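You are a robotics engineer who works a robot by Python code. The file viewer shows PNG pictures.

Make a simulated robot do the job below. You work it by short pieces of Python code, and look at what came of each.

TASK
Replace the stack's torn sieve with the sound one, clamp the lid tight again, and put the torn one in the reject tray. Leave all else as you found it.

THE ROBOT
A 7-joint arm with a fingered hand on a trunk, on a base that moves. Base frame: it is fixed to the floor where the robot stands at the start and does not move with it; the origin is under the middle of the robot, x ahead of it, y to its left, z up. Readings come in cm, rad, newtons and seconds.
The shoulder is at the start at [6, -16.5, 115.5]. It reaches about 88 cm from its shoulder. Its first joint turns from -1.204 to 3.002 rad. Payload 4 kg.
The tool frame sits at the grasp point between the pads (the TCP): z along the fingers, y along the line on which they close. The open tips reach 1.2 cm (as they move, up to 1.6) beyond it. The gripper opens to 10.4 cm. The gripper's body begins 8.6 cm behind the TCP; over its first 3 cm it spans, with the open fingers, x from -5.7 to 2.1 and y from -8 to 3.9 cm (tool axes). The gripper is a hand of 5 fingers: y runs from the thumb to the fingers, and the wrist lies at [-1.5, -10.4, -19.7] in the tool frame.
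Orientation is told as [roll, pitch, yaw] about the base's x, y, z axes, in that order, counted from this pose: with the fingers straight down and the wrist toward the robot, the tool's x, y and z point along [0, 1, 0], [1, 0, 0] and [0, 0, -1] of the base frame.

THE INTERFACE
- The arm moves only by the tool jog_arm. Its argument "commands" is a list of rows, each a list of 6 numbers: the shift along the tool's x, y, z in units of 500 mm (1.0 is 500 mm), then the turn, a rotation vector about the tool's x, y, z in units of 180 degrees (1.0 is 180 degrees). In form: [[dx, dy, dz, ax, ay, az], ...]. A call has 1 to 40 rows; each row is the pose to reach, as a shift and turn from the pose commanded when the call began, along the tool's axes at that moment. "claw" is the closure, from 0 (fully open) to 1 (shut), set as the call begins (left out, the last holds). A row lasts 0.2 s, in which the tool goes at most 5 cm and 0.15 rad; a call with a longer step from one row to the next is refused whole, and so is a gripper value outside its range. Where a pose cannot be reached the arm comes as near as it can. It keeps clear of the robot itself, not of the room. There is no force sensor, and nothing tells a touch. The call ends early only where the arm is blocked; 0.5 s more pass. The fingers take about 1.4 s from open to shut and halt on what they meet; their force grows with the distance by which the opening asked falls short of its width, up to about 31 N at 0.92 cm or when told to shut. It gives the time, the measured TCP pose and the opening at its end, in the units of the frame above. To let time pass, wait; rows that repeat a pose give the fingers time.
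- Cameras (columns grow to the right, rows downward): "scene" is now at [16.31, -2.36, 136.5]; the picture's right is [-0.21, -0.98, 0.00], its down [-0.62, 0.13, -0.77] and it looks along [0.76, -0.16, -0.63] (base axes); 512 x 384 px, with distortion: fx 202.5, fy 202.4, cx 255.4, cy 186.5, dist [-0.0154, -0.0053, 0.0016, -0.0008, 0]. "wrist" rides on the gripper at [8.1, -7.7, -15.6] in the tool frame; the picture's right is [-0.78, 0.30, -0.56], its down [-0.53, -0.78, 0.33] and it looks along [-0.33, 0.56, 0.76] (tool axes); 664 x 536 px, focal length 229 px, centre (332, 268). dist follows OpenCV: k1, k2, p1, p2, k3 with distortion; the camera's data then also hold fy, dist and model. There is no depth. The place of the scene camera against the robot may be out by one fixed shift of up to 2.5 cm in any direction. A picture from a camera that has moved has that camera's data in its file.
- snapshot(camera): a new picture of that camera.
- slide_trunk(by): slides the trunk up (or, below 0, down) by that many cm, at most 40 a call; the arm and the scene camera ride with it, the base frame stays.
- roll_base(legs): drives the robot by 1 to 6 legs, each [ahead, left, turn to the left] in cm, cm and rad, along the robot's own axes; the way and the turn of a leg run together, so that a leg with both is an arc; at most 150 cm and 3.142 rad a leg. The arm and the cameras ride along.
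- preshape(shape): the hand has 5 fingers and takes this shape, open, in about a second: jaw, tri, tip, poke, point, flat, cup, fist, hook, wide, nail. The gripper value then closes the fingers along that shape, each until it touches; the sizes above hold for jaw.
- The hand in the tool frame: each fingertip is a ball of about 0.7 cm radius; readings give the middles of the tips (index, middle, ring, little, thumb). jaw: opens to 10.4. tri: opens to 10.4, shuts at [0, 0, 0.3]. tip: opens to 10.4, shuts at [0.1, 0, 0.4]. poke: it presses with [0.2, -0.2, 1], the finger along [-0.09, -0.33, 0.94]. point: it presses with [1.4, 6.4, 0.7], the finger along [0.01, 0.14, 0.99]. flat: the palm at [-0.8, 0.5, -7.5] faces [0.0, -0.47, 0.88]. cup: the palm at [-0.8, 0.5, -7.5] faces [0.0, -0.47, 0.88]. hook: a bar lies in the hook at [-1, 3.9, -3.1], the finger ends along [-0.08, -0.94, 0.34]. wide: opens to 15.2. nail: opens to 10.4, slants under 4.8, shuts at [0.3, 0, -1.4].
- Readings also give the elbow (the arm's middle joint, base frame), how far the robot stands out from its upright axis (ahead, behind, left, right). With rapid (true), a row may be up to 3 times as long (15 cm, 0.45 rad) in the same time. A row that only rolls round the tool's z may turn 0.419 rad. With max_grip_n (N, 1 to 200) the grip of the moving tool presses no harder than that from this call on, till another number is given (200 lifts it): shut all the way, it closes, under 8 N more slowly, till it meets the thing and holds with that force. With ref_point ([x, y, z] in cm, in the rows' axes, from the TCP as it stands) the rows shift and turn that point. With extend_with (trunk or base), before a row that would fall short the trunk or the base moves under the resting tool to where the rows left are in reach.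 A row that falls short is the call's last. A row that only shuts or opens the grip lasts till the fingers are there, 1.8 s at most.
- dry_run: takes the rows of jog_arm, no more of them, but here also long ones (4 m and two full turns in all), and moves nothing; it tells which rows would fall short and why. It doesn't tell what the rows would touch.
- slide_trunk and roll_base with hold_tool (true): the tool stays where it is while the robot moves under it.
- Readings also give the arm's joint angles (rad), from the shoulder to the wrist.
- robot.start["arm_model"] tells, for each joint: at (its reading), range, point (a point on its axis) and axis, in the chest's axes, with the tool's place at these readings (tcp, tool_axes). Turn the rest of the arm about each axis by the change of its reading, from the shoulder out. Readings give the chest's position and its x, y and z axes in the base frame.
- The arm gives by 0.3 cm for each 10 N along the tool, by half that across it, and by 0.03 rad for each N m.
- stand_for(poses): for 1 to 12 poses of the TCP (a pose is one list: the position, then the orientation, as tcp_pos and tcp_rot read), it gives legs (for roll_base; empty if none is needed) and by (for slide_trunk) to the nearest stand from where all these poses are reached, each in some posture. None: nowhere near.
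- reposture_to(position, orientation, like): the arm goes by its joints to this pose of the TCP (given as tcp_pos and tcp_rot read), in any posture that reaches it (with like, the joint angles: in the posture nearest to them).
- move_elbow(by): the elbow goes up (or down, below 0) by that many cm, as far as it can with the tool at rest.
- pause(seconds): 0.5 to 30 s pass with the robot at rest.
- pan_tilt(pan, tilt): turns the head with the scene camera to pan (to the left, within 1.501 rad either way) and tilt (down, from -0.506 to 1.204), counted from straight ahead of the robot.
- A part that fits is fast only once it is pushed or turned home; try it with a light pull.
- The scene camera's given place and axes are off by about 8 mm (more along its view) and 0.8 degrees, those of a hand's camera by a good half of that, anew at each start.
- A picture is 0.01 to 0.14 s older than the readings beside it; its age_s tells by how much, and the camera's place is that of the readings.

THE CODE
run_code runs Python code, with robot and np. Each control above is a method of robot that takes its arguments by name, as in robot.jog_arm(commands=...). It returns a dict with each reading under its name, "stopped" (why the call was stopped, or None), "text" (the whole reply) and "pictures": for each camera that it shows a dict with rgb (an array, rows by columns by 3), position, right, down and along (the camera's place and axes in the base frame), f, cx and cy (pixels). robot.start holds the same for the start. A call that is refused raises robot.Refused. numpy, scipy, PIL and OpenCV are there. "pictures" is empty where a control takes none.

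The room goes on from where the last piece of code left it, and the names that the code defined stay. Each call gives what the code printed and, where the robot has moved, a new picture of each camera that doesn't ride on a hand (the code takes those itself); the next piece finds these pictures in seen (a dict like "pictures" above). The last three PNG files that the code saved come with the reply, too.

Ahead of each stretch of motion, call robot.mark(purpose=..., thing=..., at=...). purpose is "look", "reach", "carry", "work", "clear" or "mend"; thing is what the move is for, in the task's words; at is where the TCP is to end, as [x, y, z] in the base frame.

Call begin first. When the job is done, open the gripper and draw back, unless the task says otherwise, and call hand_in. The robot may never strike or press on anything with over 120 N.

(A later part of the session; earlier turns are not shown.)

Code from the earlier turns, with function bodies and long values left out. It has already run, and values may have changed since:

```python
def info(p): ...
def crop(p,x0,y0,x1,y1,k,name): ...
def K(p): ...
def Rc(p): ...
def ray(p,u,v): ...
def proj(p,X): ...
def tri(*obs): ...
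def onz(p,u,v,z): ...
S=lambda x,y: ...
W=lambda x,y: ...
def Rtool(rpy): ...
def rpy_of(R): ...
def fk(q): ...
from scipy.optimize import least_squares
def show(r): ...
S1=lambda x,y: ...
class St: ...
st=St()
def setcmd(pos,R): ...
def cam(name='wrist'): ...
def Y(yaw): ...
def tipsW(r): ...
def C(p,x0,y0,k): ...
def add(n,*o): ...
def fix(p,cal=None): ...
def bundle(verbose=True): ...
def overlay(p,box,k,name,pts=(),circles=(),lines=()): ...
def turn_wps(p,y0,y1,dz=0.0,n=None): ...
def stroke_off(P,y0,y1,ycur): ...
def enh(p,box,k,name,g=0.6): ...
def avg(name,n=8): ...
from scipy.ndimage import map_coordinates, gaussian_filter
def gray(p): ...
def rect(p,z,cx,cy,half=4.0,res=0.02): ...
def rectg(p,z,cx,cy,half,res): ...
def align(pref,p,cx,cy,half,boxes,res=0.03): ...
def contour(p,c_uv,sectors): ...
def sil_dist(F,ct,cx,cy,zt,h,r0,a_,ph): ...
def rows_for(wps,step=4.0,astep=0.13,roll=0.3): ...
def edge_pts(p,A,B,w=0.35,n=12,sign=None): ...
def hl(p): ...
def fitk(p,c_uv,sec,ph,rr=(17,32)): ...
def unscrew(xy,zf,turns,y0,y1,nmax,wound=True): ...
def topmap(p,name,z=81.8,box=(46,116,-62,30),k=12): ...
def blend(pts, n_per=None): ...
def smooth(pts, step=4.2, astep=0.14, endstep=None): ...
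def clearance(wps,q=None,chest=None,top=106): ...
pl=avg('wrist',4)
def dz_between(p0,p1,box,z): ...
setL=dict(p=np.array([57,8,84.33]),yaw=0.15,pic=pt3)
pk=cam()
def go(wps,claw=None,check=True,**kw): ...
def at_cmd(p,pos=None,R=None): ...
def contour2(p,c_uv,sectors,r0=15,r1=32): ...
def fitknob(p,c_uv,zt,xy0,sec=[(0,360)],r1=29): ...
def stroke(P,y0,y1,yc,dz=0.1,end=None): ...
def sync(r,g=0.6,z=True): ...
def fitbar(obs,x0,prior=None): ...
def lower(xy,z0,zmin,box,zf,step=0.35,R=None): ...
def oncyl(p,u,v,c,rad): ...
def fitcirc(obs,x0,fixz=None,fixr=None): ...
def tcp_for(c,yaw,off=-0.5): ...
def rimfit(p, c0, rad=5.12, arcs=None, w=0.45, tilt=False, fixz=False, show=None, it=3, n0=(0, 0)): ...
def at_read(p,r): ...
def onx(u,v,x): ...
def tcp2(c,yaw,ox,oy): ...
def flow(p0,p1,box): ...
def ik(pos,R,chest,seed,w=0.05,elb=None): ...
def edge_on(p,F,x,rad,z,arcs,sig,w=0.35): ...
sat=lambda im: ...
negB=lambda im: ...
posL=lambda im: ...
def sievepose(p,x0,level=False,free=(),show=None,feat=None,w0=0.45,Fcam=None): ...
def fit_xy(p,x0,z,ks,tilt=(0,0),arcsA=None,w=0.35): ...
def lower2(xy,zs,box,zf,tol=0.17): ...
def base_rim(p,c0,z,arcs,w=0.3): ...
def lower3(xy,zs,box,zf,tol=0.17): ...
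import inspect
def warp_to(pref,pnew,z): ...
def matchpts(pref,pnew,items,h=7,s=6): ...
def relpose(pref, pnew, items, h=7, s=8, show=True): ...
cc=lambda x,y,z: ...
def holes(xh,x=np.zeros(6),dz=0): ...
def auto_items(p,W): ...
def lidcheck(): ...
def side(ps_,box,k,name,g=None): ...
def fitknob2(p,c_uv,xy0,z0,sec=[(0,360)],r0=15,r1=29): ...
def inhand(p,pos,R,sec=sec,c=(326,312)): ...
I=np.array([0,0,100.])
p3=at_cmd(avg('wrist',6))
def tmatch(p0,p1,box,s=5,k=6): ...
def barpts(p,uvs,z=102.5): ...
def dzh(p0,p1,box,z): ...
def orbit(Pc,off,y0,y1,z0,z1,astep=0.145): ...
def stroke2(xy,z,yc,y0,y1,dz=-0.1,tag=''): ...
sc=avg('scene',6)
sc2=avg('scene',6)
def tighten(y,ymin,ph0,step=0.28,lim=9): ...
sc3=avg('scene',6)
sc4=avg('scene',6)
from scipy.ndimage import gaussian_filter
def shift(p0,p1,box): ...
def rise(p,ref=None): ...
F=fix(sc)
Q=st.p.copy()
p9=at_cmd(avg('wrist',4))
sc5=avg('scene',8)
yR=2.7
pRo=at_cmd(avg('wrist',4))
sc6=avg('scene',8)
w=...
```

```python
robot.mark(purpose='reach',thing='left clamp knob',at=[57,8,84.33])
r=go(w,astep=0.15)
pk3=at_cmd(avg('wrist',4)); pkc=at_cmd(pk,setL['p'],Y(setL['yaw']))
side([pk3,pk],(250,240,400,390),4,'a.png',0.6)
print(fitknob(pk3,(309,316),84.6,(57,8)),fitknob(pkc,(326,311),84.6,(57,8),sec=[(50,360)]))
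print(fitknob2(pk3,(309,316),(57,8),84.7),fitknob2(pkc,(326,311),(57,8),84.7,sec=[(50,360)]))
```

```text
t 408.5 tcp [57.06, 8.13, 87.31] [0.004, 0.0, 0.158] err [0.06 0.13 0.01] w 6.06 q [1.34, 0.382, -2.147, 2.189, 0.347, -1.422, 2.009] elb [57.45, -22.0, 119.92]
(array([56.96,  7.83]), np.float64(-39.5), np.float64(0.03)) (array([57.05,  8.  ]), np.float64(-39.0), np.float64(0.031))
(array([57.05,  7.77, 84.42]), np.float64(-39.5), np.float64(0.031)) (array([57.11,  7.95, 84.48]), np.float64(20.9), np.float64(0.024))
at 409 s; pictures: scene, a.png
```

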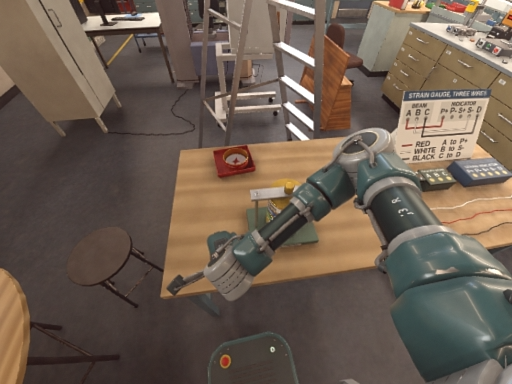

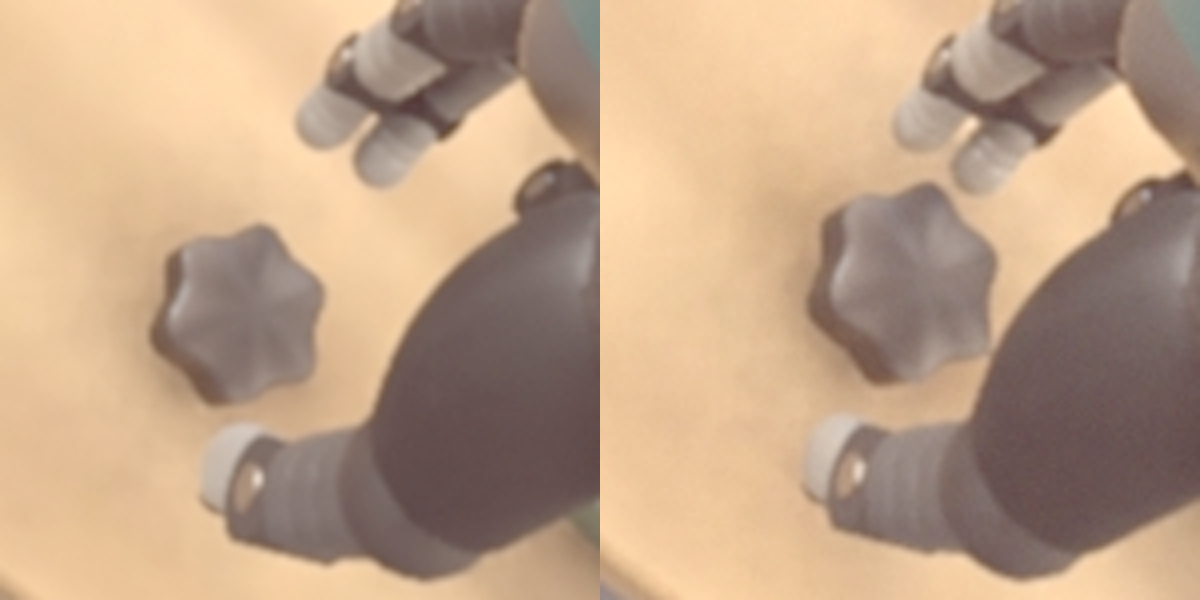

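```python
r=go([([56.97,7.86,84.33],Y(0.17),1.5)],check=False)
q0=at_cmd(cam())
r=go([(st.p.copy(),None)],claw=1.0,check=False); print(r['fingertips'])
q1=at_cmd(avg('wrist',3))
robot.mark(purpose='carry',thing='left clamp knob',at=[66.45,-4.1,105.45])
r=go([(st.p+[0,0,3.5],None,2.0)],check=False); print(r['fingertips'])
q2=at_cmd(avg('wrist',4))
print('open',inhand(q0,I,Y(0),sec=[(-45,20),(70,280)]),'shut',inhand(q1,I,Y(0)),'up',inhand(q2,I,Y(0)))
side([q0,q1,q2],(280,250,390,380),4,'a.png',0.6)
PLz=np.array([66.45,-4.1,105.45])
for yh,yl in [(3.62,-1.616),(3.9,-1.336),(3.29,-0.9)]:
    w=smooth([[*st.p,0.17],[57.5,8,99,0.9],[61.5,5,107.5,1.9],[66.45,-4.1,108.3,yh]],astep=0.14)
    w2=w+[(PLz,Y(yh))]+turn_wps(PLz,yh,yl)
    rows=rows_for(w2,99,9,9)[0]
    print(yh,yl,len(rows),robot.dry_run(commands=rows[:40])['text'][:300]); clearance(w2,top=102)
```

```text
t 409.5 tcp [57.07, 7.87, 84.48] [0.003, 0.002, 0.169] err [0.1  0.01 0.15] w 6.06 q [1.288, 0.377, -2.185, 2.122, 0.281, -1.375, 2.012] elb [56.94, -22.48, 118.4]
t 411.1 tcp [57.06, 7.87, 84.45] [0.001, 0.002, 0.169] err [0.09 0.01 0.12] w 3.19 q [1.288, 0.377, -2.185, 2.122, 0.281, -1.375, 2.012] elb [56.94, -22.48, 118.4]
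[[0.9, 2.23, 0.4], [-0.87, 1.95, 0.31], [-2.46, -0.7, -5.81], [-3.54, -0.79, -6.43], [0.06, -2.49, 0.32]]
t 412.2 tcp [56.88, 7.75, 87.87] [0.003, 0.002, 0.169] err [-0.09 -0.11  0.04] w 2.9 q [1.354, 0.394, -2.147, 2.206, 0.353, -1.417, 1.997] elb [57.31, -22.67, 120.8]
[[0.9, 2.23, 0.4], [-1.04, 1.95, 0.38], [-2.44, -0.62, -6.49], [-3.64, -0.71, -7.0], [0.03, -2.6, 0.27]]
open (array([0.12, 0.06]), np.float64(11.9), np.float64(0.026)) shut (array([0.1 , 0.02]), np.float64(11.6), np.float64(0.026)) up (array([0.07, 0.  ]), np.float64(10.1), np.float64(0.025))
3.62 -1.616 35 every row is in reach
fingertips at the last pose, as now bent (base frame): [[67.2, -6.4, 105.1], [65.3, -6.1, 105.1], [63.9, -3.5, 112.0], [62.8, -3.3, 112.5], [66.5, -1.6, 105.2]]
Traceback (most recent call last):
  File "code74", line 5, in ik
    Rc_=CH['R']; q,e,pts=_ik(Rc_.T@(pos-chest)+chest,Rc_.T@R,chest,seed,w,elb); return q,e,(pts-chest)@Rc_.T+chest
                         ~~~^^^^^^^^^^^^^^^^^^^^^^^^^^^^^^^^^^^^^^^^^^^^^^^^^^
  File "code4", line 24, in ik
    s=least_squares(f,np.clip(seed,RNG[:,0]+1e-3,RNG[:,1]-1e-3),bounds=(RNG[:,0],RNG[:,1]))
  File "code4", line 20, in f
    p,Rq,pts=fk(q)
             ~~^^^
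  File "code4", line 13, in fk
    Ri=Rot.from_rotvec(A0[i]*(q[i]-q0[i])).as_matrix()
                                   ~~^^^
KeyError: 0
at 412 s; pictures: scene, a.png
```

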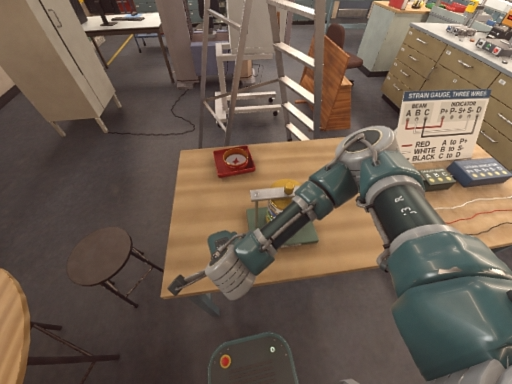

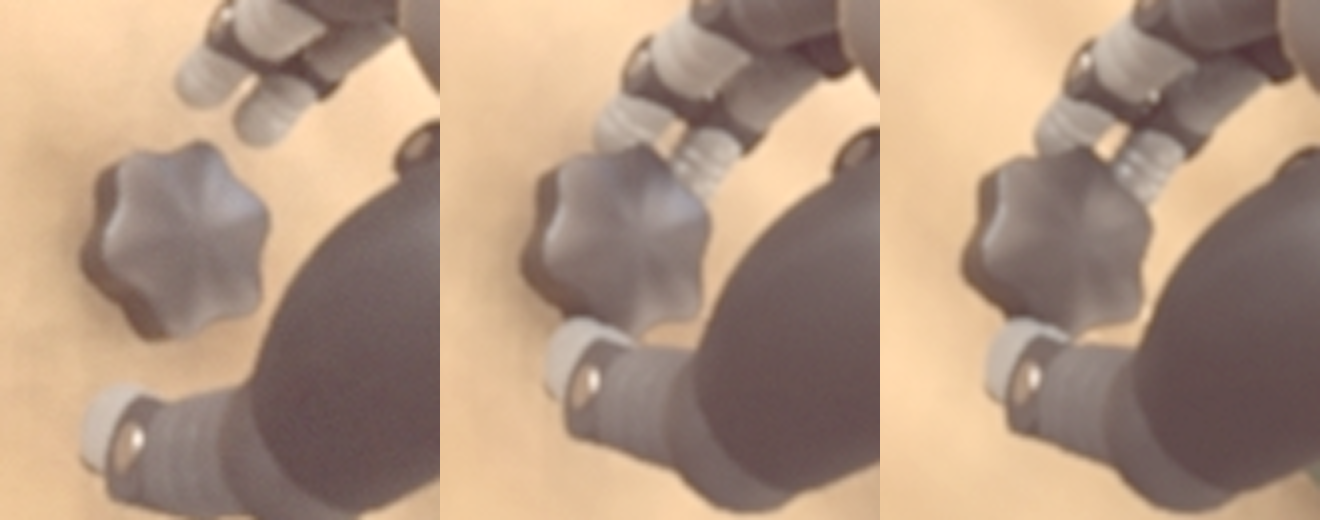

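```python
kL0,kL1,kL2=q0,q1,q2
am=robot.start['arm_model']; print(type(am), str(am)[:300]); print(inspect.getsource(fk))
J=am['joints'] if isinstance(am,dict) and 'joints' in am else am
q0=np.array([j['at'] for j in J]); print(q0)
for yh,yl in [(3.62,-1.616),(3.9,-1.336),(3.29,-0.9)]:
    w=smooth([[*st.p,0.17],[57.5,8,99,0.9],[61.5,5,107.5,1.9],[66.45,-4.1,108.3,yh]],astep=0.14)
    w2=w+[(PLz,Y(yh))]+turn_wps(PLz,yh,yl)
    rows=rows_for(w2,99,9,9)[0]
    print(yh,yl,len(rows),robot.dry_run(commands=rows[:40])['text'][:100]); clearance(w2,top=102)
```

```text
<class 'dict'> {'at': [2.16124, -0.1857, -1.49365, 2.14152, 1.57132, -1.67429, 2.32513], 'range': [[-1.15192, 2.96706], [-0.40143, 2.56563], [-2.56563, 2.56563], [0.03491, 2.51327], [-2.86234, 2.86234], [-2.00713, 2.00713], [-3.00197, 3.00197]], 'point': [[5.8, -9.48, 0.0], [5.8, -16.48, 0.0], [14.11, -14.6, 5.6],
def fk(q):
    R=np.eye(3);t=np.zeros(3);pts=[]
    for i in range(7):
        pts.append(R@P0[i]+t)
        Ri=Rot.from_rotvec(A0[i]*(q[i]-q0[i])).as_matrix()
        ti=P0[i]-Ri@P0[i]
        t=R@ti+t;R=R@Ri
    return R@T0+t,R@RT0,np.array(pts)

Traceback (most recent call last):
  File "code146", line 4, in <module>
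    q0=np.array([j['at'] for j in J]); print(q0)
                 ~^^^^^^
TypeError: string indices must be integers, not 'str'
at 412 s; pictures: none, as the robot has not moved
```

```python
q0=np.array(am['at'])
for yh,yl in [(3.62,-1.616),(3.9,-1.336),(3.29,-0.9)]:
    w=smooth([[*st.p,0.17],[57.5,8,99,0.9],[61.5,5,107.5,1.9],[66.45,-4.1,108.3,yh]],astep=0.14)
    w2=w+[(PLz,Y(yh))]+turn_wps(PLz,yh,yl)
    rows=rows_for(w2,99,9,9)[0]
    print(yh,yl,len(rows),robot.dry_run(commands=rows[:40])['text'][:100]); clearance(w2,top=102)
    q=np.array(st.r['joint angles']); ch=np.array(st.r['chest position'])
    for i,x in enumerate(w2):
        q,e,pts=ik(np.array(x[0]),x[1],ch,q,w=0.3)
        if i>=len(w) and yh==3.62: print(q,round(e,3))
```

```text
3.62 -1.616 35 every row is in reach
fingertips at the last pose, as now bent (base frame): [[67.2, -6.4, 105.1], [
min axis distance 16.5 at 0 ik err 0.04 joint margin 0.0 end q [ 1.69  0.44 -1.8   1.84  1.54 -2.01  2.99] elbow [ 57.79 -24.09 131.52]
[ 1.69  0.44 -1.83  1.51  2.04 -1.91 -2.54] 0.0
[ 1.68  0.55 -1.82  1.48  2.23 -1.73 -2.13] 0.003
[ 1.69  0.71 -1.83  1.58  2.31 -1.44 -1.7 ] 0.004
[ 1.74  0.88 -1.89  1.77  2.25 -1.07 -1.22] 0.006
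[ 1.85  1.   -2.01  2.    1.91 -0.72 -0.48] 0.013
[ 1.76  1.05 -1.9   2.2   1.19 -0.82  0.61] 0.018
[ 1.71  0.93 -1.84  2.3   0.88 -1.24  1.41] 0.009
[ 1.68  0.72 -1.8   2.25  0.95 -1.67  2.01] 0.006
[ 1.63  0.55 -1.74  2.07  1.19 -1.96  2.51] 0.004
[ 1.69  0.44 -1.8   1.84  1.54 -2.01  2.99] 0.004
3.9 -1.336 37 every row is in reach
fingertips at the last pose, as now bent (base frame): [[67.8, -6.1, 105.1], [
min axis distance 16.5 at 0 ik err 0.04 joint margin 0.0 end q [ 1.66  0.48 -1.77  1.95  1.36 -2.01  2.77] elbow [ 57.3  -25.45 130.61]
3.29 -0.9 31 every row is in reach
fingertips at the last pose, as now bent (base frame): [[68.5, -5.3, 105.1], [
min axis distance 16.5 at 0 ik err 0.04 joint margin 0.02 end q [ 1.64  0.58 -1.75  2.12  1.12 -1.91  2.4 ] elbow [ 55.85 -28.41 130.02]
at 412 s; pictures: scene
```

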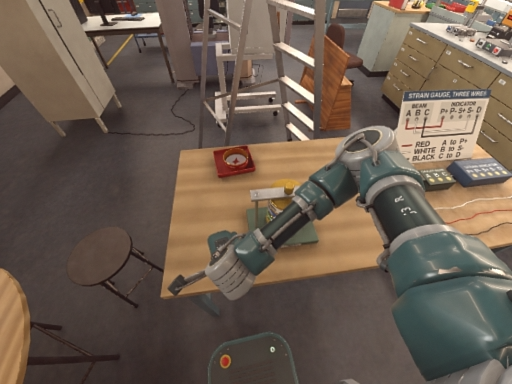

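```python
YH2,YL2=3.92,-1.316
w=smooth([[*st.p,0.17],[57.5,8,99,0.9],[61.5,5,107.5,1.9],[66.45,-4.1,108.3,YH2]],astep=0.14)
r=go(w,astep=0.15); print(r["joints allow a turn about the tool's z of"],r['fingertips'])
m3=at_cmd(avg('wrist',6))
side([m3,pl],(200,230,400,420),3.5,'a.png',0.6); enh(m3,(275,280,355,350),12,'b.png')
print(inhand(m3,I,Y(0),sec=[(140,240)]))
```

```text
t 418.1 tcp [66.44, -4.14, 108.31] [-0.006, 0.0, -2.36] err [-0.01 -0.04  0.01] w 2.61 q [1.833, 0.401, -1.939, 1.595, 2.033, -1.915, -2.789] elb [57.48, -22.61, 136.1]
[2.967, -0.349] [[0.89, 2.12, 0.42], [-0.8, 1.98, 0.45], [-2.46, -0.42, -6.52], [-3.74, -0.58, -7.14], [0.02, -2.58, 0.28]]
(array([ 0.08, -0.03]), np.float64(10.9), np.float64(0.024))
at 418 s; pictures: scene, a.png, b.png
```

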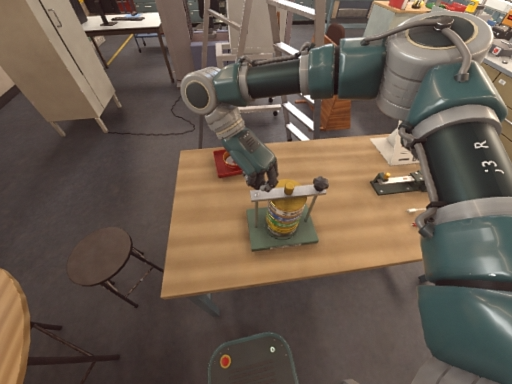

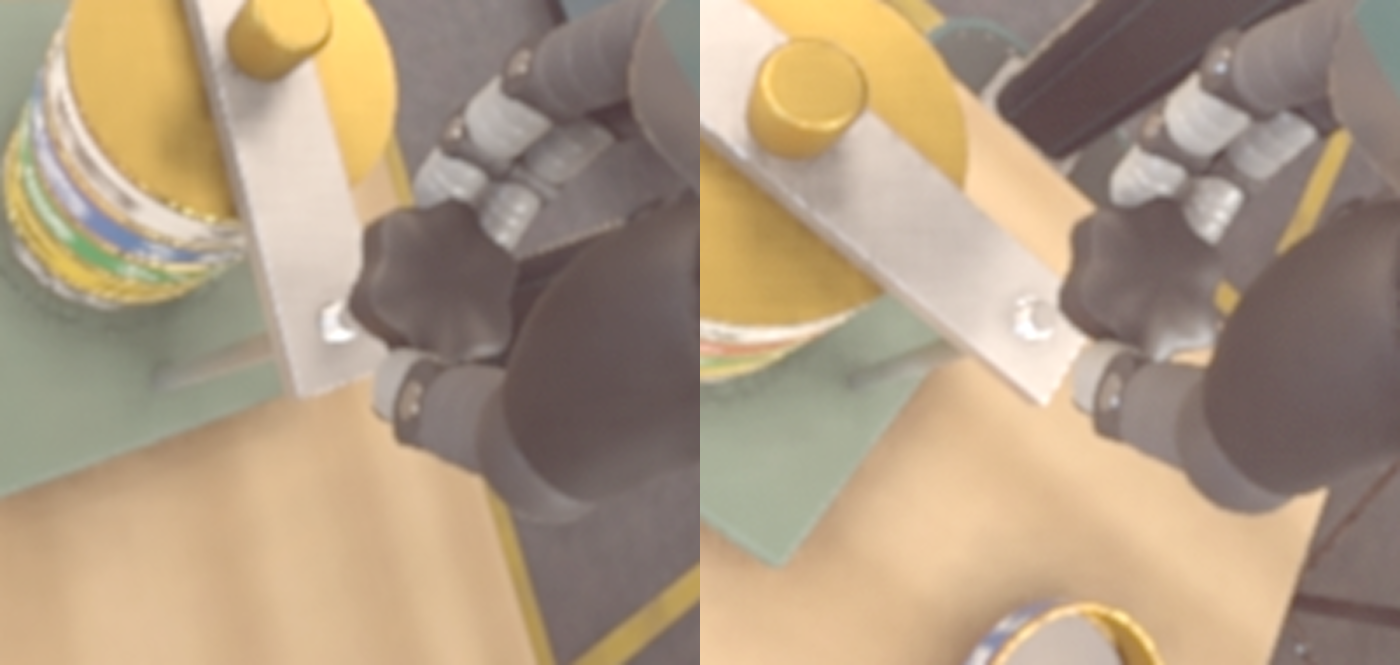

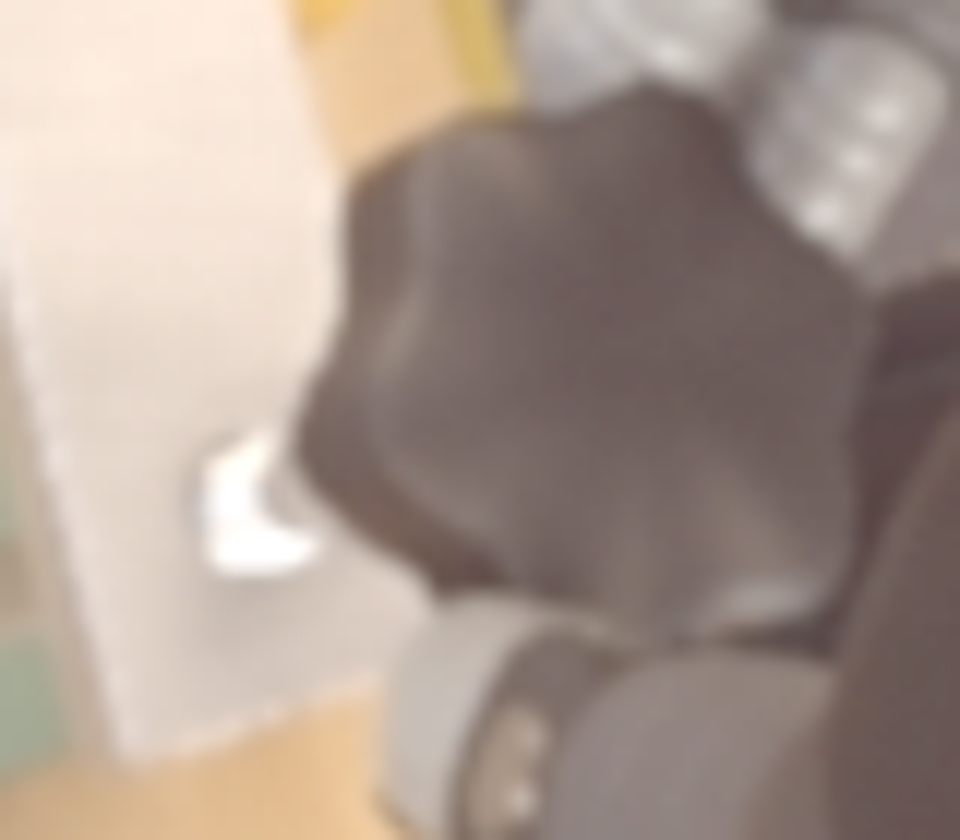

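```python
print(tmatch(p3,m3,(287,311,299,328),s=6))
post=onz(fix(m3),300.2,319.6,103.3); k=st.p+st.R@[0.08,-0.03,0]
print(post,k,(post-k)[:2], 'corner',onz(fix(m3),*C(m3,275,280,12)(133,768)[1:],102.5))
overlay(m3,(275,280,355,350),12,'a.png',pts=[post],circles=[(post,0.5),(post-[0,0,.8],0.6),([k[0],k[1],st.p[2]+.2],2.05)])
sc7=avg('scene',8); print(rise(sc7))
```

```text
(array([0.5, 2. ]), 0.94)
[ 66.46  -4.09 103.3 ] [ 66.53  -4.14 108.3 ] [-0.07  0.05] corner [ 68.29  -2.48 102.5 ]
(array([-3.12,  0.9 ]), array([ 0.12, -1.41]), np.float64(-1.02))
at 418 s; pictures: a.png
```

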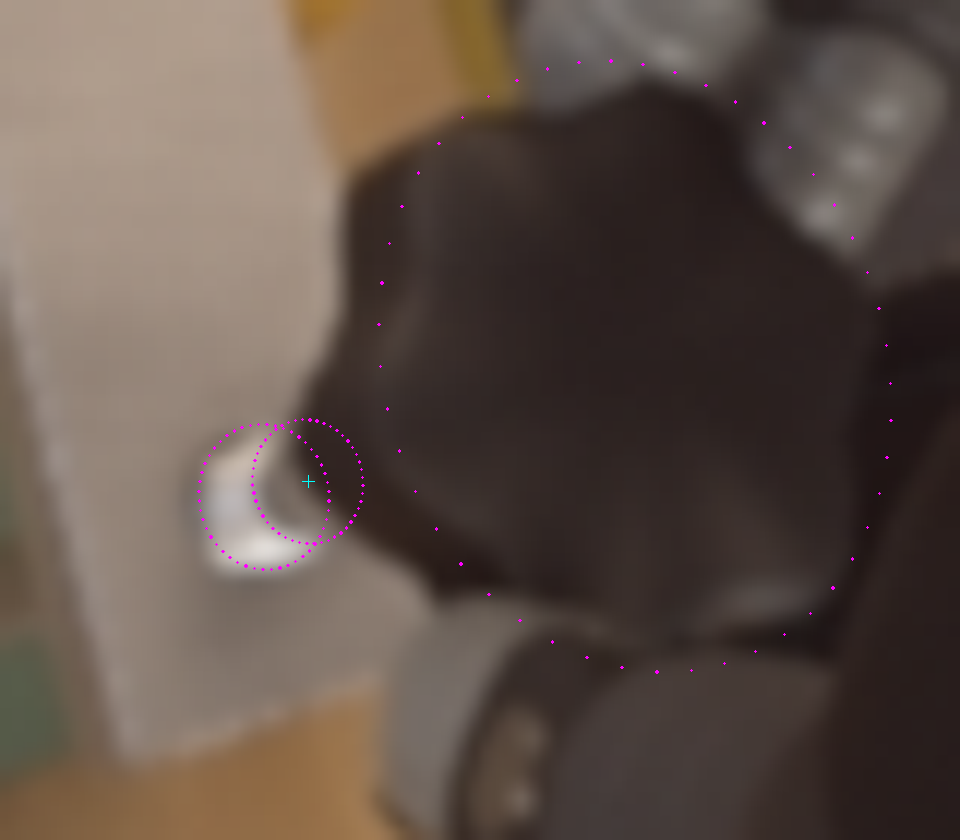

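```python
r=go([([66.45,-4.07,106.9],Y(YH2),1.5),([66.45,-4.07,105.95],Y(YH2),1.0)],check=False)
m4=at_cmd(avg('wrist',4))
r=go([([66.45,-4.07,105.4],Y(YH2),0.3)],check=False)
m5=at_cmd(avg('wrist',4))
print(inhand(m5,I,Y(0),sec=[(140,240)]),'knob',tmatch(m3,m5,(303,296,318,326)),tmatch(m3,m5,(328,320,347,335)))
print(dzh(m4,m5,(268,208,308,245),104.3))
side([m4,m5],(240,190,380,380),4.5,'a.png',0.6)
```

```text
t 419.2 tcp [66.34, -4.04, 105.94] [0.005, -0.003, -2.363] err [-0.11  0.03 -0.01] w 2.61 q [1.791, 0.393, -1.95, 1.595, 1.997, -1.887, -2.775] elb [57.85, -22.42, 134.56]
t 419.9 tcp [66.27, -4.01, 105.55] [0.005, -0.003, -2.363] err [-0.18  0.06  0.15] w 2.64 q [1.782, 0.393, -1.951, 1.595, 1.99, -1.881, -2.775] elb [57.82, -22.42, 134.7]
(array([ 0.06, -0.02]), np.float64(7.1), np.float64(0.026)) knob (array([ 0.5 , -0.17]), 0.91) (array([0. , 0.5]), 0.77)
(np.float64(-0.406), array([ 1.33, -2.5 ]), 1.0)
at 420 s; pictures: scene, a.png
```

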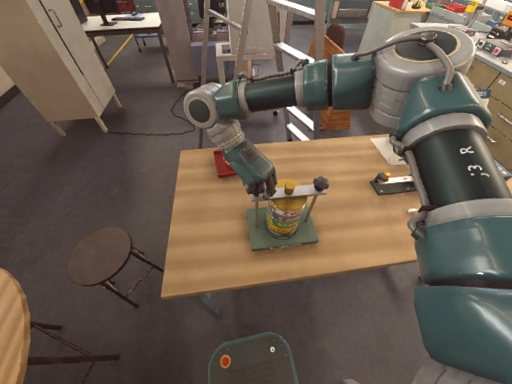

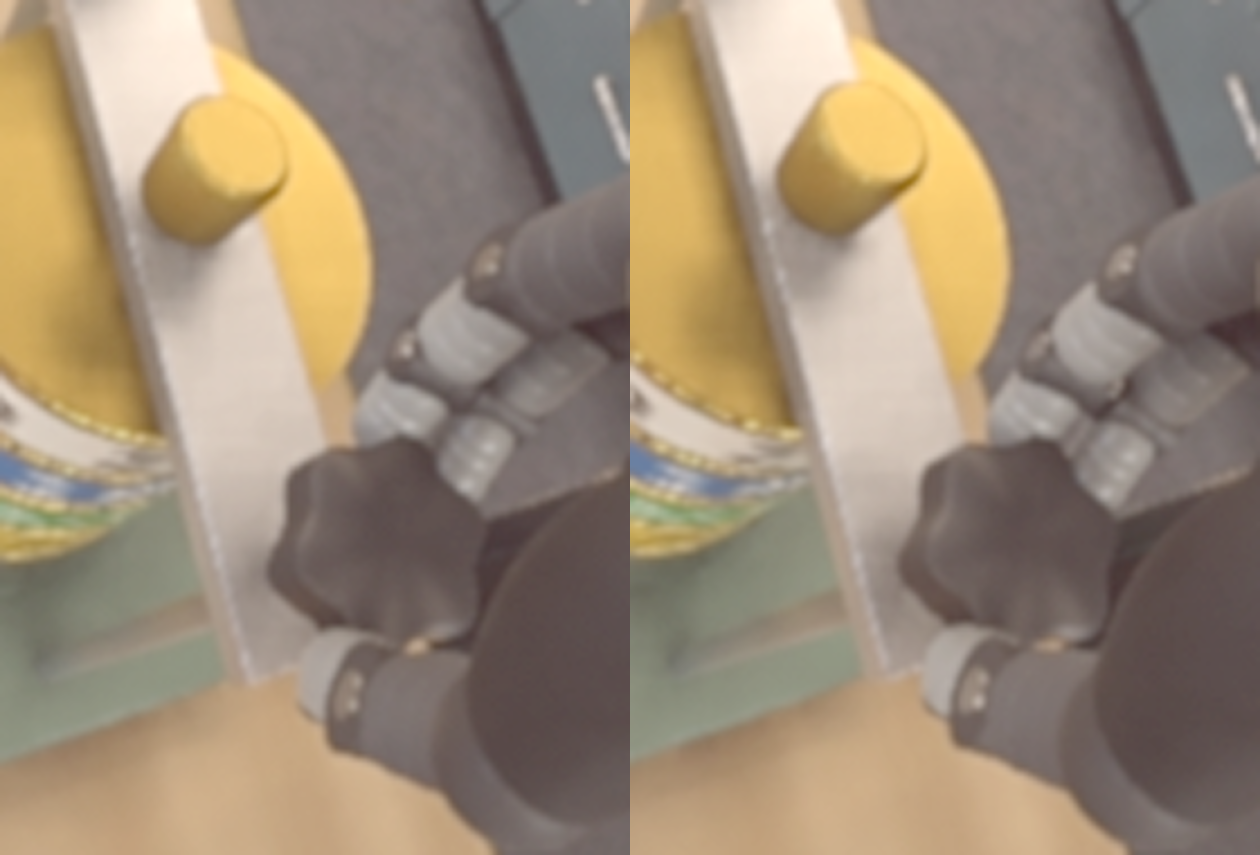

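```python
robot.mark(purpose='work',thing='left clamp knob',at=[66.45,-4.07,104.95])
Q=np.array([66.47,-4.07,105.3])
r=go([(Q,None)]+turn_wps(Q,YH2,YL2),roll=0.2); print(r['fingertips'])
m6=at_cmd(avg('wrist',4)); print(inhand(m6,I,Y(0),sec=[(140,240)]))
r=go([(Q+[0,0,0.65],None,0.4)],check=False)
m7=at_cmd(avg('wrist',4))
side([m6,m7],(220,200,400,420),3.5,'a.png',0.6)
```

```text
t 426.0 tcp [66.41, -4.23, 105.48] [0.001, -0.002, -1.321] err [-0.06 -0.16  0.18] w 2.46 q [1.862, 0.424, -2.007, 1.965, 1.487, -1.799, 2.801] elb [56.86, -23.72, 137.01]
[[0.83, 2.07, 0.48], [-0.87, 1.98, 0.39], [-2.46, -0.42, -6.52], [-3.74, -0.58, -7.14], [-0.19, -2.54, 0.25]]
(array([-0.02, -0.01]), np.float64(11.9), np.float64(0.026))
t 426.6 tcp [66.35, -4.18, 105.65] [-0.005, -0.002, -1.318] err [-0.12 -0.11 -0.3 ] w 2.41 q [1.866, 0.426, -2.002, 1.97, 1.494, -1.803, 2.801] elb [56.8, -23.39, 137.12]
at 427 s; pictures: scene, a.png
```

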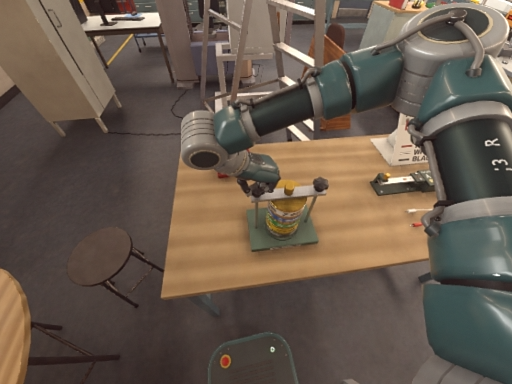

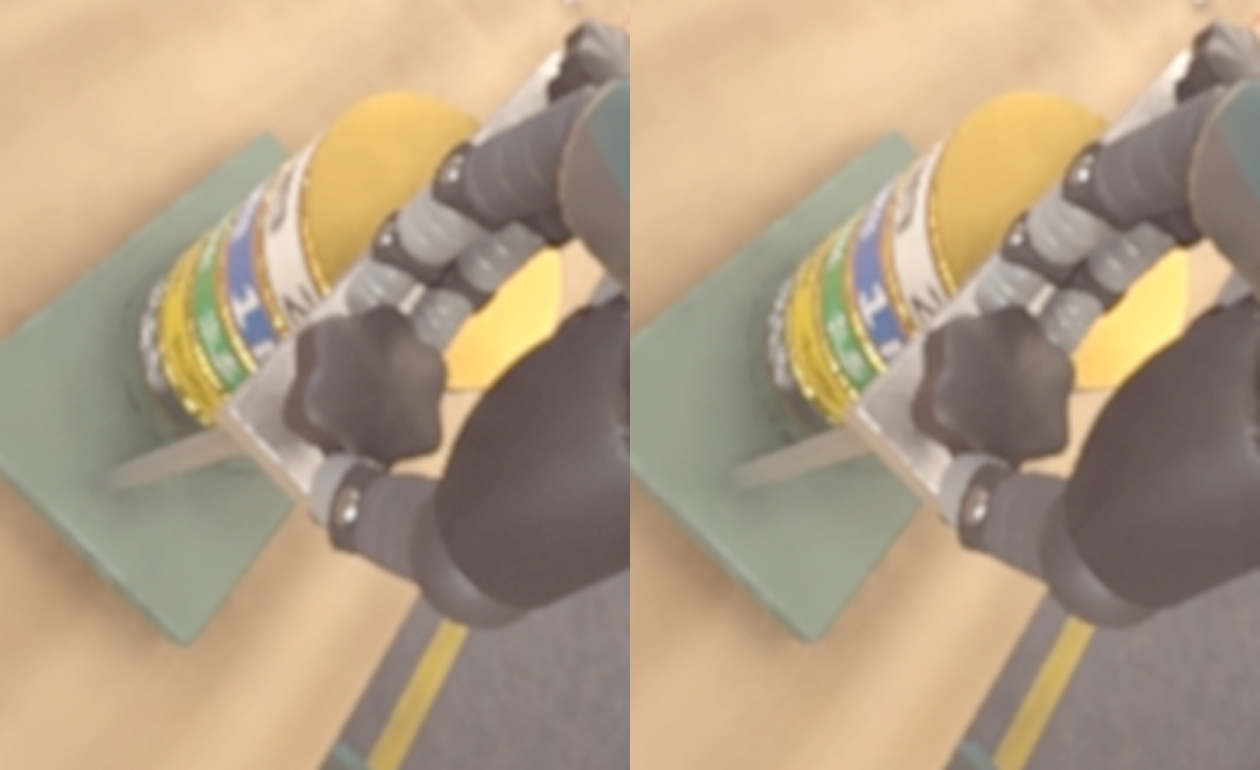

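```python
def stroke3(xy,z,yc,y0,y1,dz=-0.1,tag=''):
    P=np.array([xy[0],xy[1],z])
    go([(P,None)]*3,claw=0.42,quiet=True,check=False)
    go(turn_wps(P,yc,y0),roll=0.4,quiet=True); st.po=at_cmd(cam())
    go([(P,None)],claw=1.0,quiet=True); st.pg=at_cmd(cam()); g=st.r
    Q=P+[0,0,dz]
    r=go([(Q,None)]+turn_wps(Q,y0,y1),roll=0.3,quiet=True); st.pe=at_cmd(cam())
    a=[inhand(p,I,Y(0),sec=[(140,240)]) for p in (st.po,st.pg,st.pe)]
    print(tag,'grip',g['tcp_pos'],g['grip_width'],'end',r['tcp_pos'],r['tcp_rot'],r['grip_width'],r['stopped'],'q',r['joint angles']); print('  in hand',a)
    return r,a
for i,z in enumerate([105.35,105.22,105.1]):
    r,a=stroke3((66.45,-4.1),z,YL2,YH2,YL2,tag='L%d'%(i+2))
    if r['stopped'] or not 2.2<r['grip_width']<3.1 or not 0<=a[2][1]<22: break
side([st.po,st.pg,st.pe],(280,250,390,380),4,'a.png',0.6); mL4=st.pe
```

```text
L2 grip [66.37, -4.12, 105.46] 3.33 end [66.6, -4.24, 105.32] [0.005, 0.001, -1.324] 2.73 None q [1.883, 0.422, -2.019, 1.969, 1.501, -1.784, 2.805]
  in hand [(array([-0.13, -0.06]), np.float64(11.8), np.float64(0.023)), (array([-0.16, -0.09]), np.float64(11.7), np.float64(0.011)), (array([-0.13, -0.09]), np.float64(12.6), np.float64(0.025))]
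L3 grip [66.53, -4.24, 105.21] 2.62 end [66.65, -4.14, 105.08] [0.007, 0.003, -1.318] 2.5 None q [1.861, 0.429, -2.005, 1.972, 1.478, -1.796, 2.808]
  in hand [(array([-0.24, -0.07]), np.float64(12.5), np.float64(0.017)), (array([-0.27,  0.06]), np.float64(11.7), np.float64(0.024)), (array([-0.23, -0.02]), np.float64(10.4), np.float64(0.023))]
L4 grip [66.43, -4.09, 105.11] 2.5 end [66.3, -4.13, 105.08] [0.002, 0.002, -1.319] 2.46 None q [1.864, 0.422, -2.016, 1.969, 1.487, -1.787, 2.808]
  in hand [(array([-0.18, -0.04]), np.float64(9.5), np.float64(0.026)), (array([-0.08,  0.01]), np.float64(11.4), np.float64(0.02)), (array([0.02, 0.03]), np.float64(10.5), np.float64(0.03))]
at 464 s; pictures: scene, a.png
```

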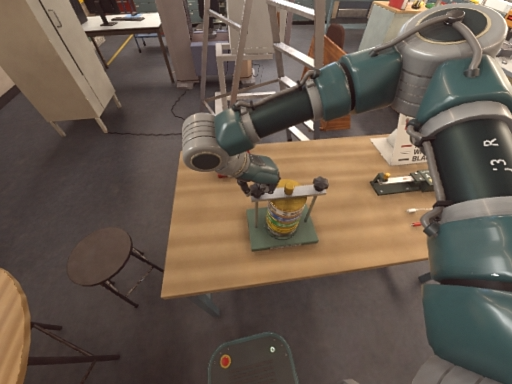

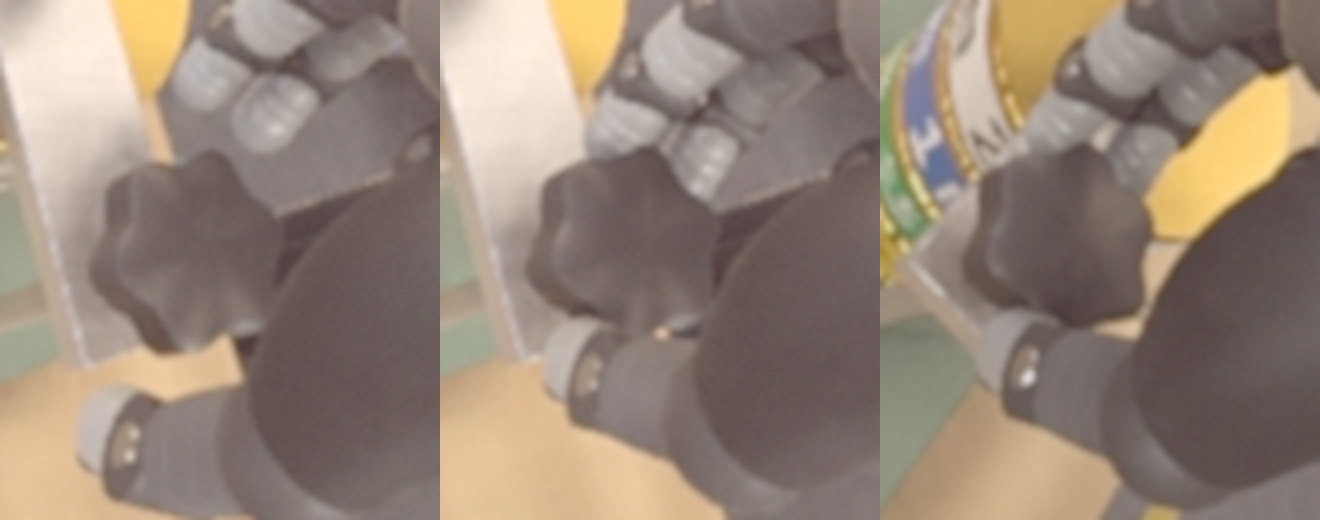

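```python
r,a=stroke3((66.45,-4.1),105.0,YL2,YH2,0.6,tag='L5')
yL,picsL=tighten(0.6,-1.4,max(a[2][1],10),lim=10)
side(([st.pe]+picsL)[-3:],(280,250,390,380),4,'a.png',0.6)
sc8=avg('scene',8); side([sc7,sc8],(240,165,335,250),7,'b.png')
```

```text
L5 grip [66.29, -4.11, 104.98] 2.64 end [66.62, -4.04, 104.9] [0.006, -0.007, 0.597] 2.5 None q [1.885, 1.005, -2.073, 2.239, 1.051, -0.787, 0.876]
  in hand [(array([-0.11, -0.09]), np.float64(9.6), np.float64(0.025)), (array([-0.05, -0.08]), np.float64(10.5), np.float64(0.015)), (array([0.02, 0.09]), np.float64(11.7), np.float64(0.019))]
yaw 0.32 lag -0.003 pos [66.59, -4.07, 104.89] [0.005, -0.004] w 2.49 knob [0.06 0.1 ] 14.2 0.016 None
yaw 0.04 lag -0.002 pos [66.61, -4.3, 104.89] [0.012, -0.002] w 2.43 knob [0.07 0.07] 13.6 0.021 None
yaw -0.24 lag -0.002 pos [66.53, -4.13, 104.87] [0.006, -0.005] w 2.42 knob [-0.01  0.05] 12.3 0.014 None
yaw -0.52 lag -0.001 pos [66.49, -4.14, 104.86] [0.004, -0.003] w 2.42 knob [-0.02  0.07] 13.3 0.018 None
yaw -0.8 lag 0.002 pos [66.42, -4.24, 104.86] [0.003, -0.006] w 2.4 knob [-0.02  0.05] 13.4 0.016 None
yaw -1.08 lag 0.002 pos [66.39, -4.24, 104.86] [0.003, -0.002] w 2.4 knob [-0.03  0.03] 12.9 0.018 None
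yaw -1.36 lag 0.005 pos [66.38, -4.23, 104.85] [0.005, -0.004] w 2.36 knob [-0.04 -0.01] 13.9 0.017 None
at 481 s; pictures: scene, a.png, b.png
```

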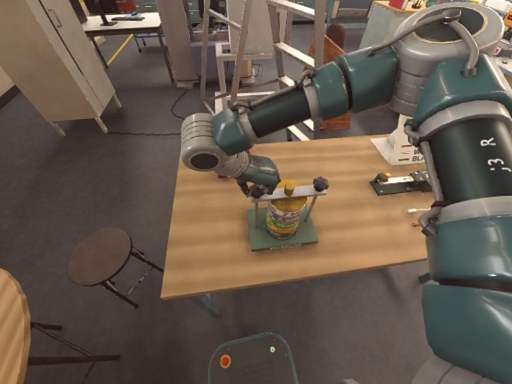

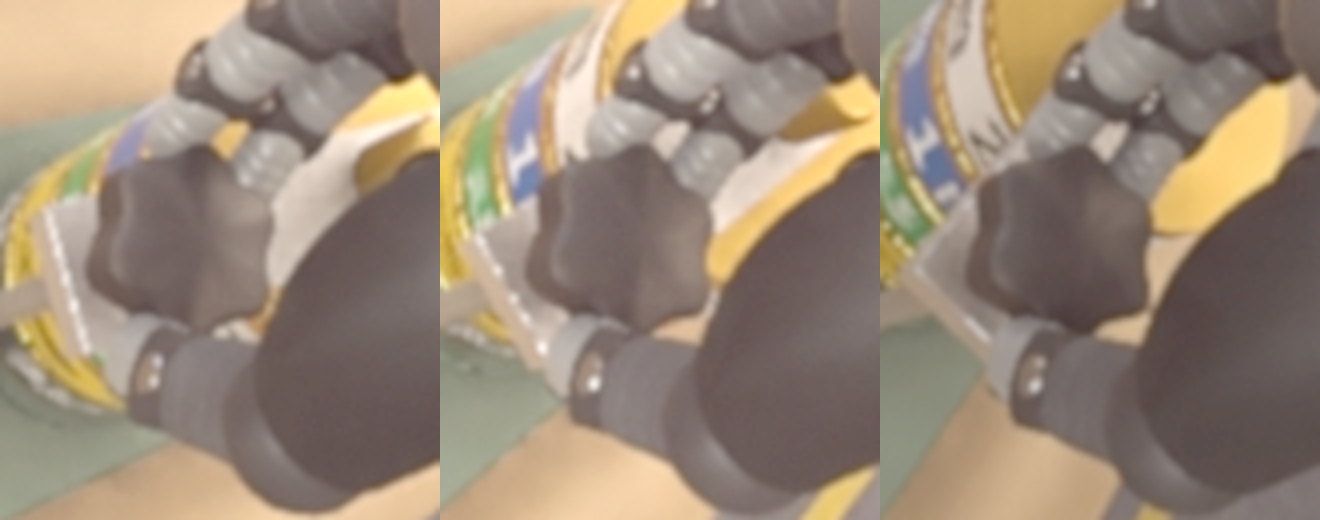

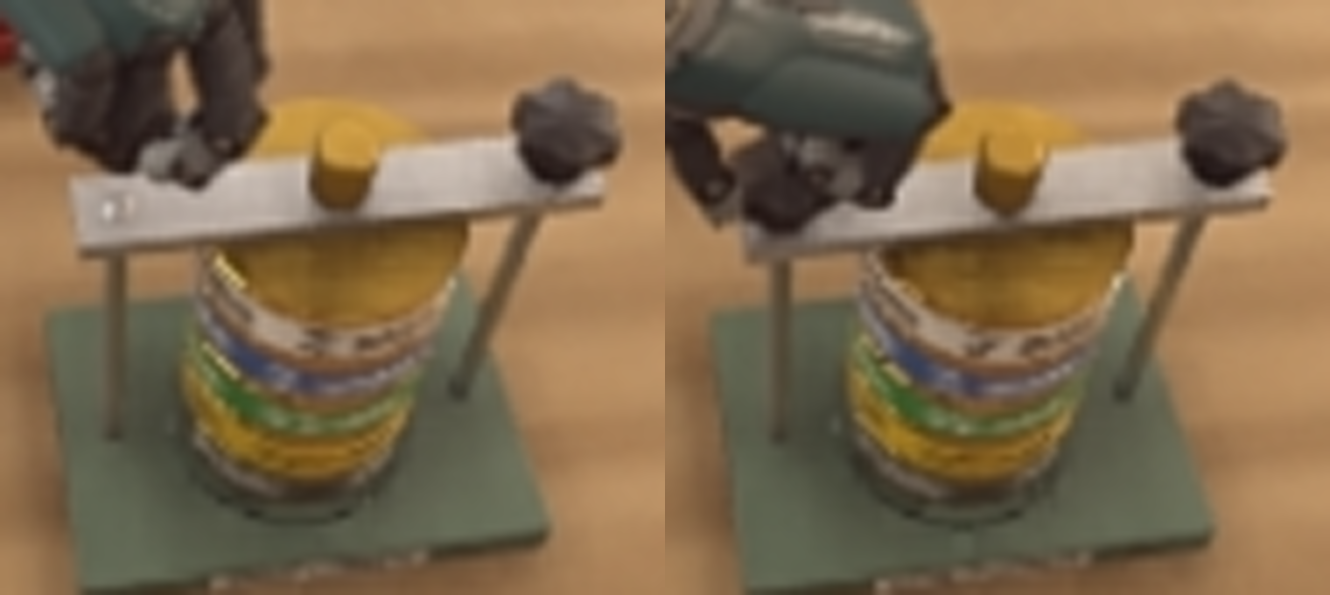

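```python
P=np.array([66.45,-4.1,104.92])
go([(P,None)]*3,claw=0.42,quiet=True,check=False); mo1=at_cmd(avg('wrist',6))
go(turn_wps(P,yL,YH2),roll=0.4,quiet=True); mo2=at_cmd(avg('wrist',6))
r=go([(P,None)],claw=1.0); mg=at_cmd(avg('wrist',2))
print(inhand(mo1,I,Y(0),sec=[(140,240)]),inhand(mo2,I,Y(0),sec=[(140,240)]),inhand(mg,I,Y(0),sec=[(140,240)]))
yL,picsL=tighten(YH2,YH2-1.2,13,step=0.29,lim=9)
side(([mg]+picsL)[-3:],(280,250,390,380),4,'a.png',0.6)
crop(mo1,220,180,420,400,5,'b.png')
```

```text
t 489.3 tcp [66.3, -4.12, 104.9] [-0.001, -0.002, -2.359] err [-0.15 -0.02 -0.02] w 2.76 q [1.752, 0.4, -1.937, 1.595, 1.965, -1.883, -2.773] elb [58.04, -22.82, 133.59]
(array([0.  , 0.04]), np.float64(14.8), np.float64(0.021)) (array([-0.13, -0.14]), np.float64(10.9), np.float64(0.027)) (array([-0.03, -0.1 ]), np.float64(11.1), np.float64(0.019))
yaw 3.63 lag 0.009 pos [66.29, -4.08, 104.91] [-0.004, -0.001] w 2.58 knob [-0.05 -0.12] 16.0 0.013 None
yaw 3.34 lag 0.006 pos [66.3, -4.02, 105.02] [-0.003, 0.002] w 2.58 knob [-0.06 -0.1 ] 17.3 0.013 None
yaw 3.05 lag 0.009 pos [66.41, -4.01, 104.89] [-0.005, -0.004] w 2.6 knob [-0.05 -0.07] 15.9 0.012 None
yaw 2.76 lag 0.01 pos [66.39, -3.96, 104.96] [-0.001, -0.005] w 2.56 knob [-0.02 -0.05] 16.8 0.01 None
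at 493 s; pictures: scene, a.png, b.png
```

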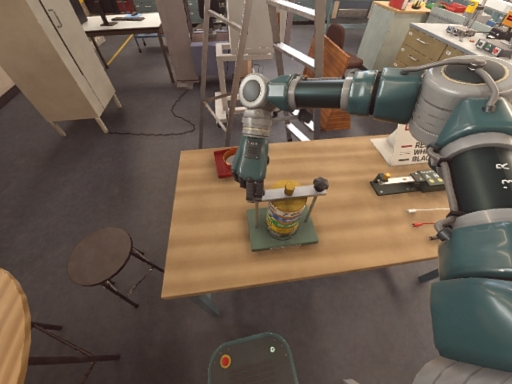

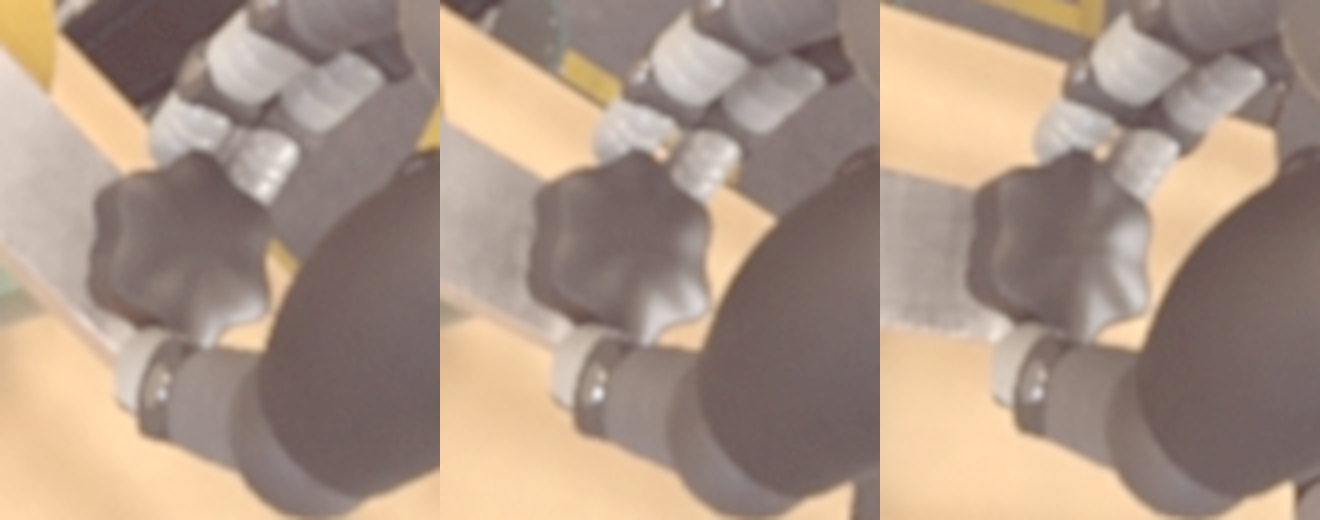

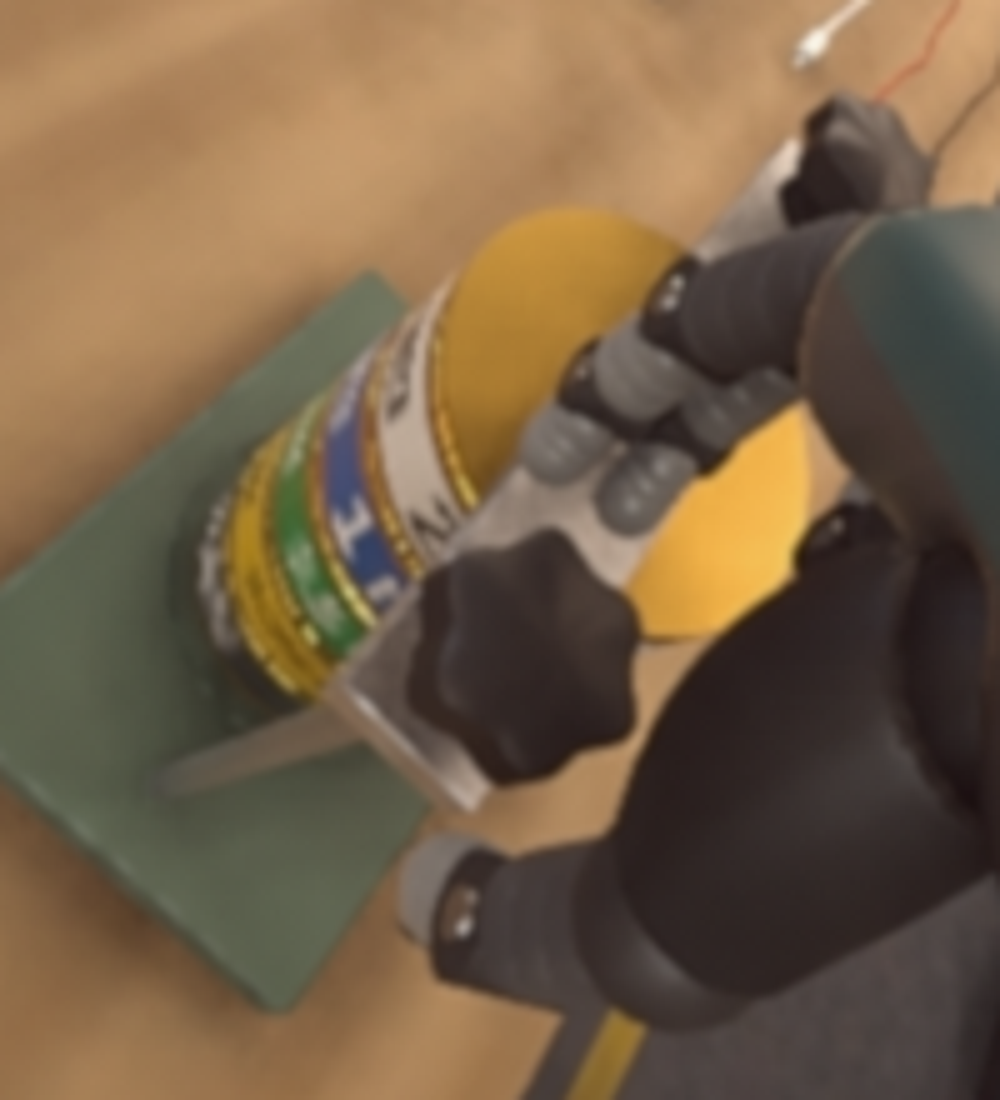

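```python
yL,picsL2=tighten(yL,yL-1.8,16.5,step=0.29,lim=8)
side((picsL+picsL2)[-3:],(280,250,390,380),4,'a.png',0.6)
sc9=avg('scene',8); side([sc7,sc9],(240,165,335,250),7,'b.png')
```

```text
yaw 2.47 lag 0.009 pos [66.42, -3.97, 104.96] [-0.002, -0.006] w 2.56 knob [-0.04 -0.05] 18.2 0.022 None
yaw 2.18 lag 0.014 pos [66.41, -4.0, 104.97] [0.001, -0.005] w 2.56 knob [-0.08 -0.02] 22.7 0.031 None
yaw 1.89 lag 0.014 pos [66.39, -4.01, 104.97] [0.004, -0.003] w 2.49 knob [-0.18 -0.02] 20.0 0.022 None
yaw 1.6 lag 0.02 pos [66.36, -4.0, 104.97] [-0.002, -0.006] w 2.49 knob [-0.25 -0.02] 23.8 0.018 None
at 497 s; pictures: scene, a.png, b.png
```

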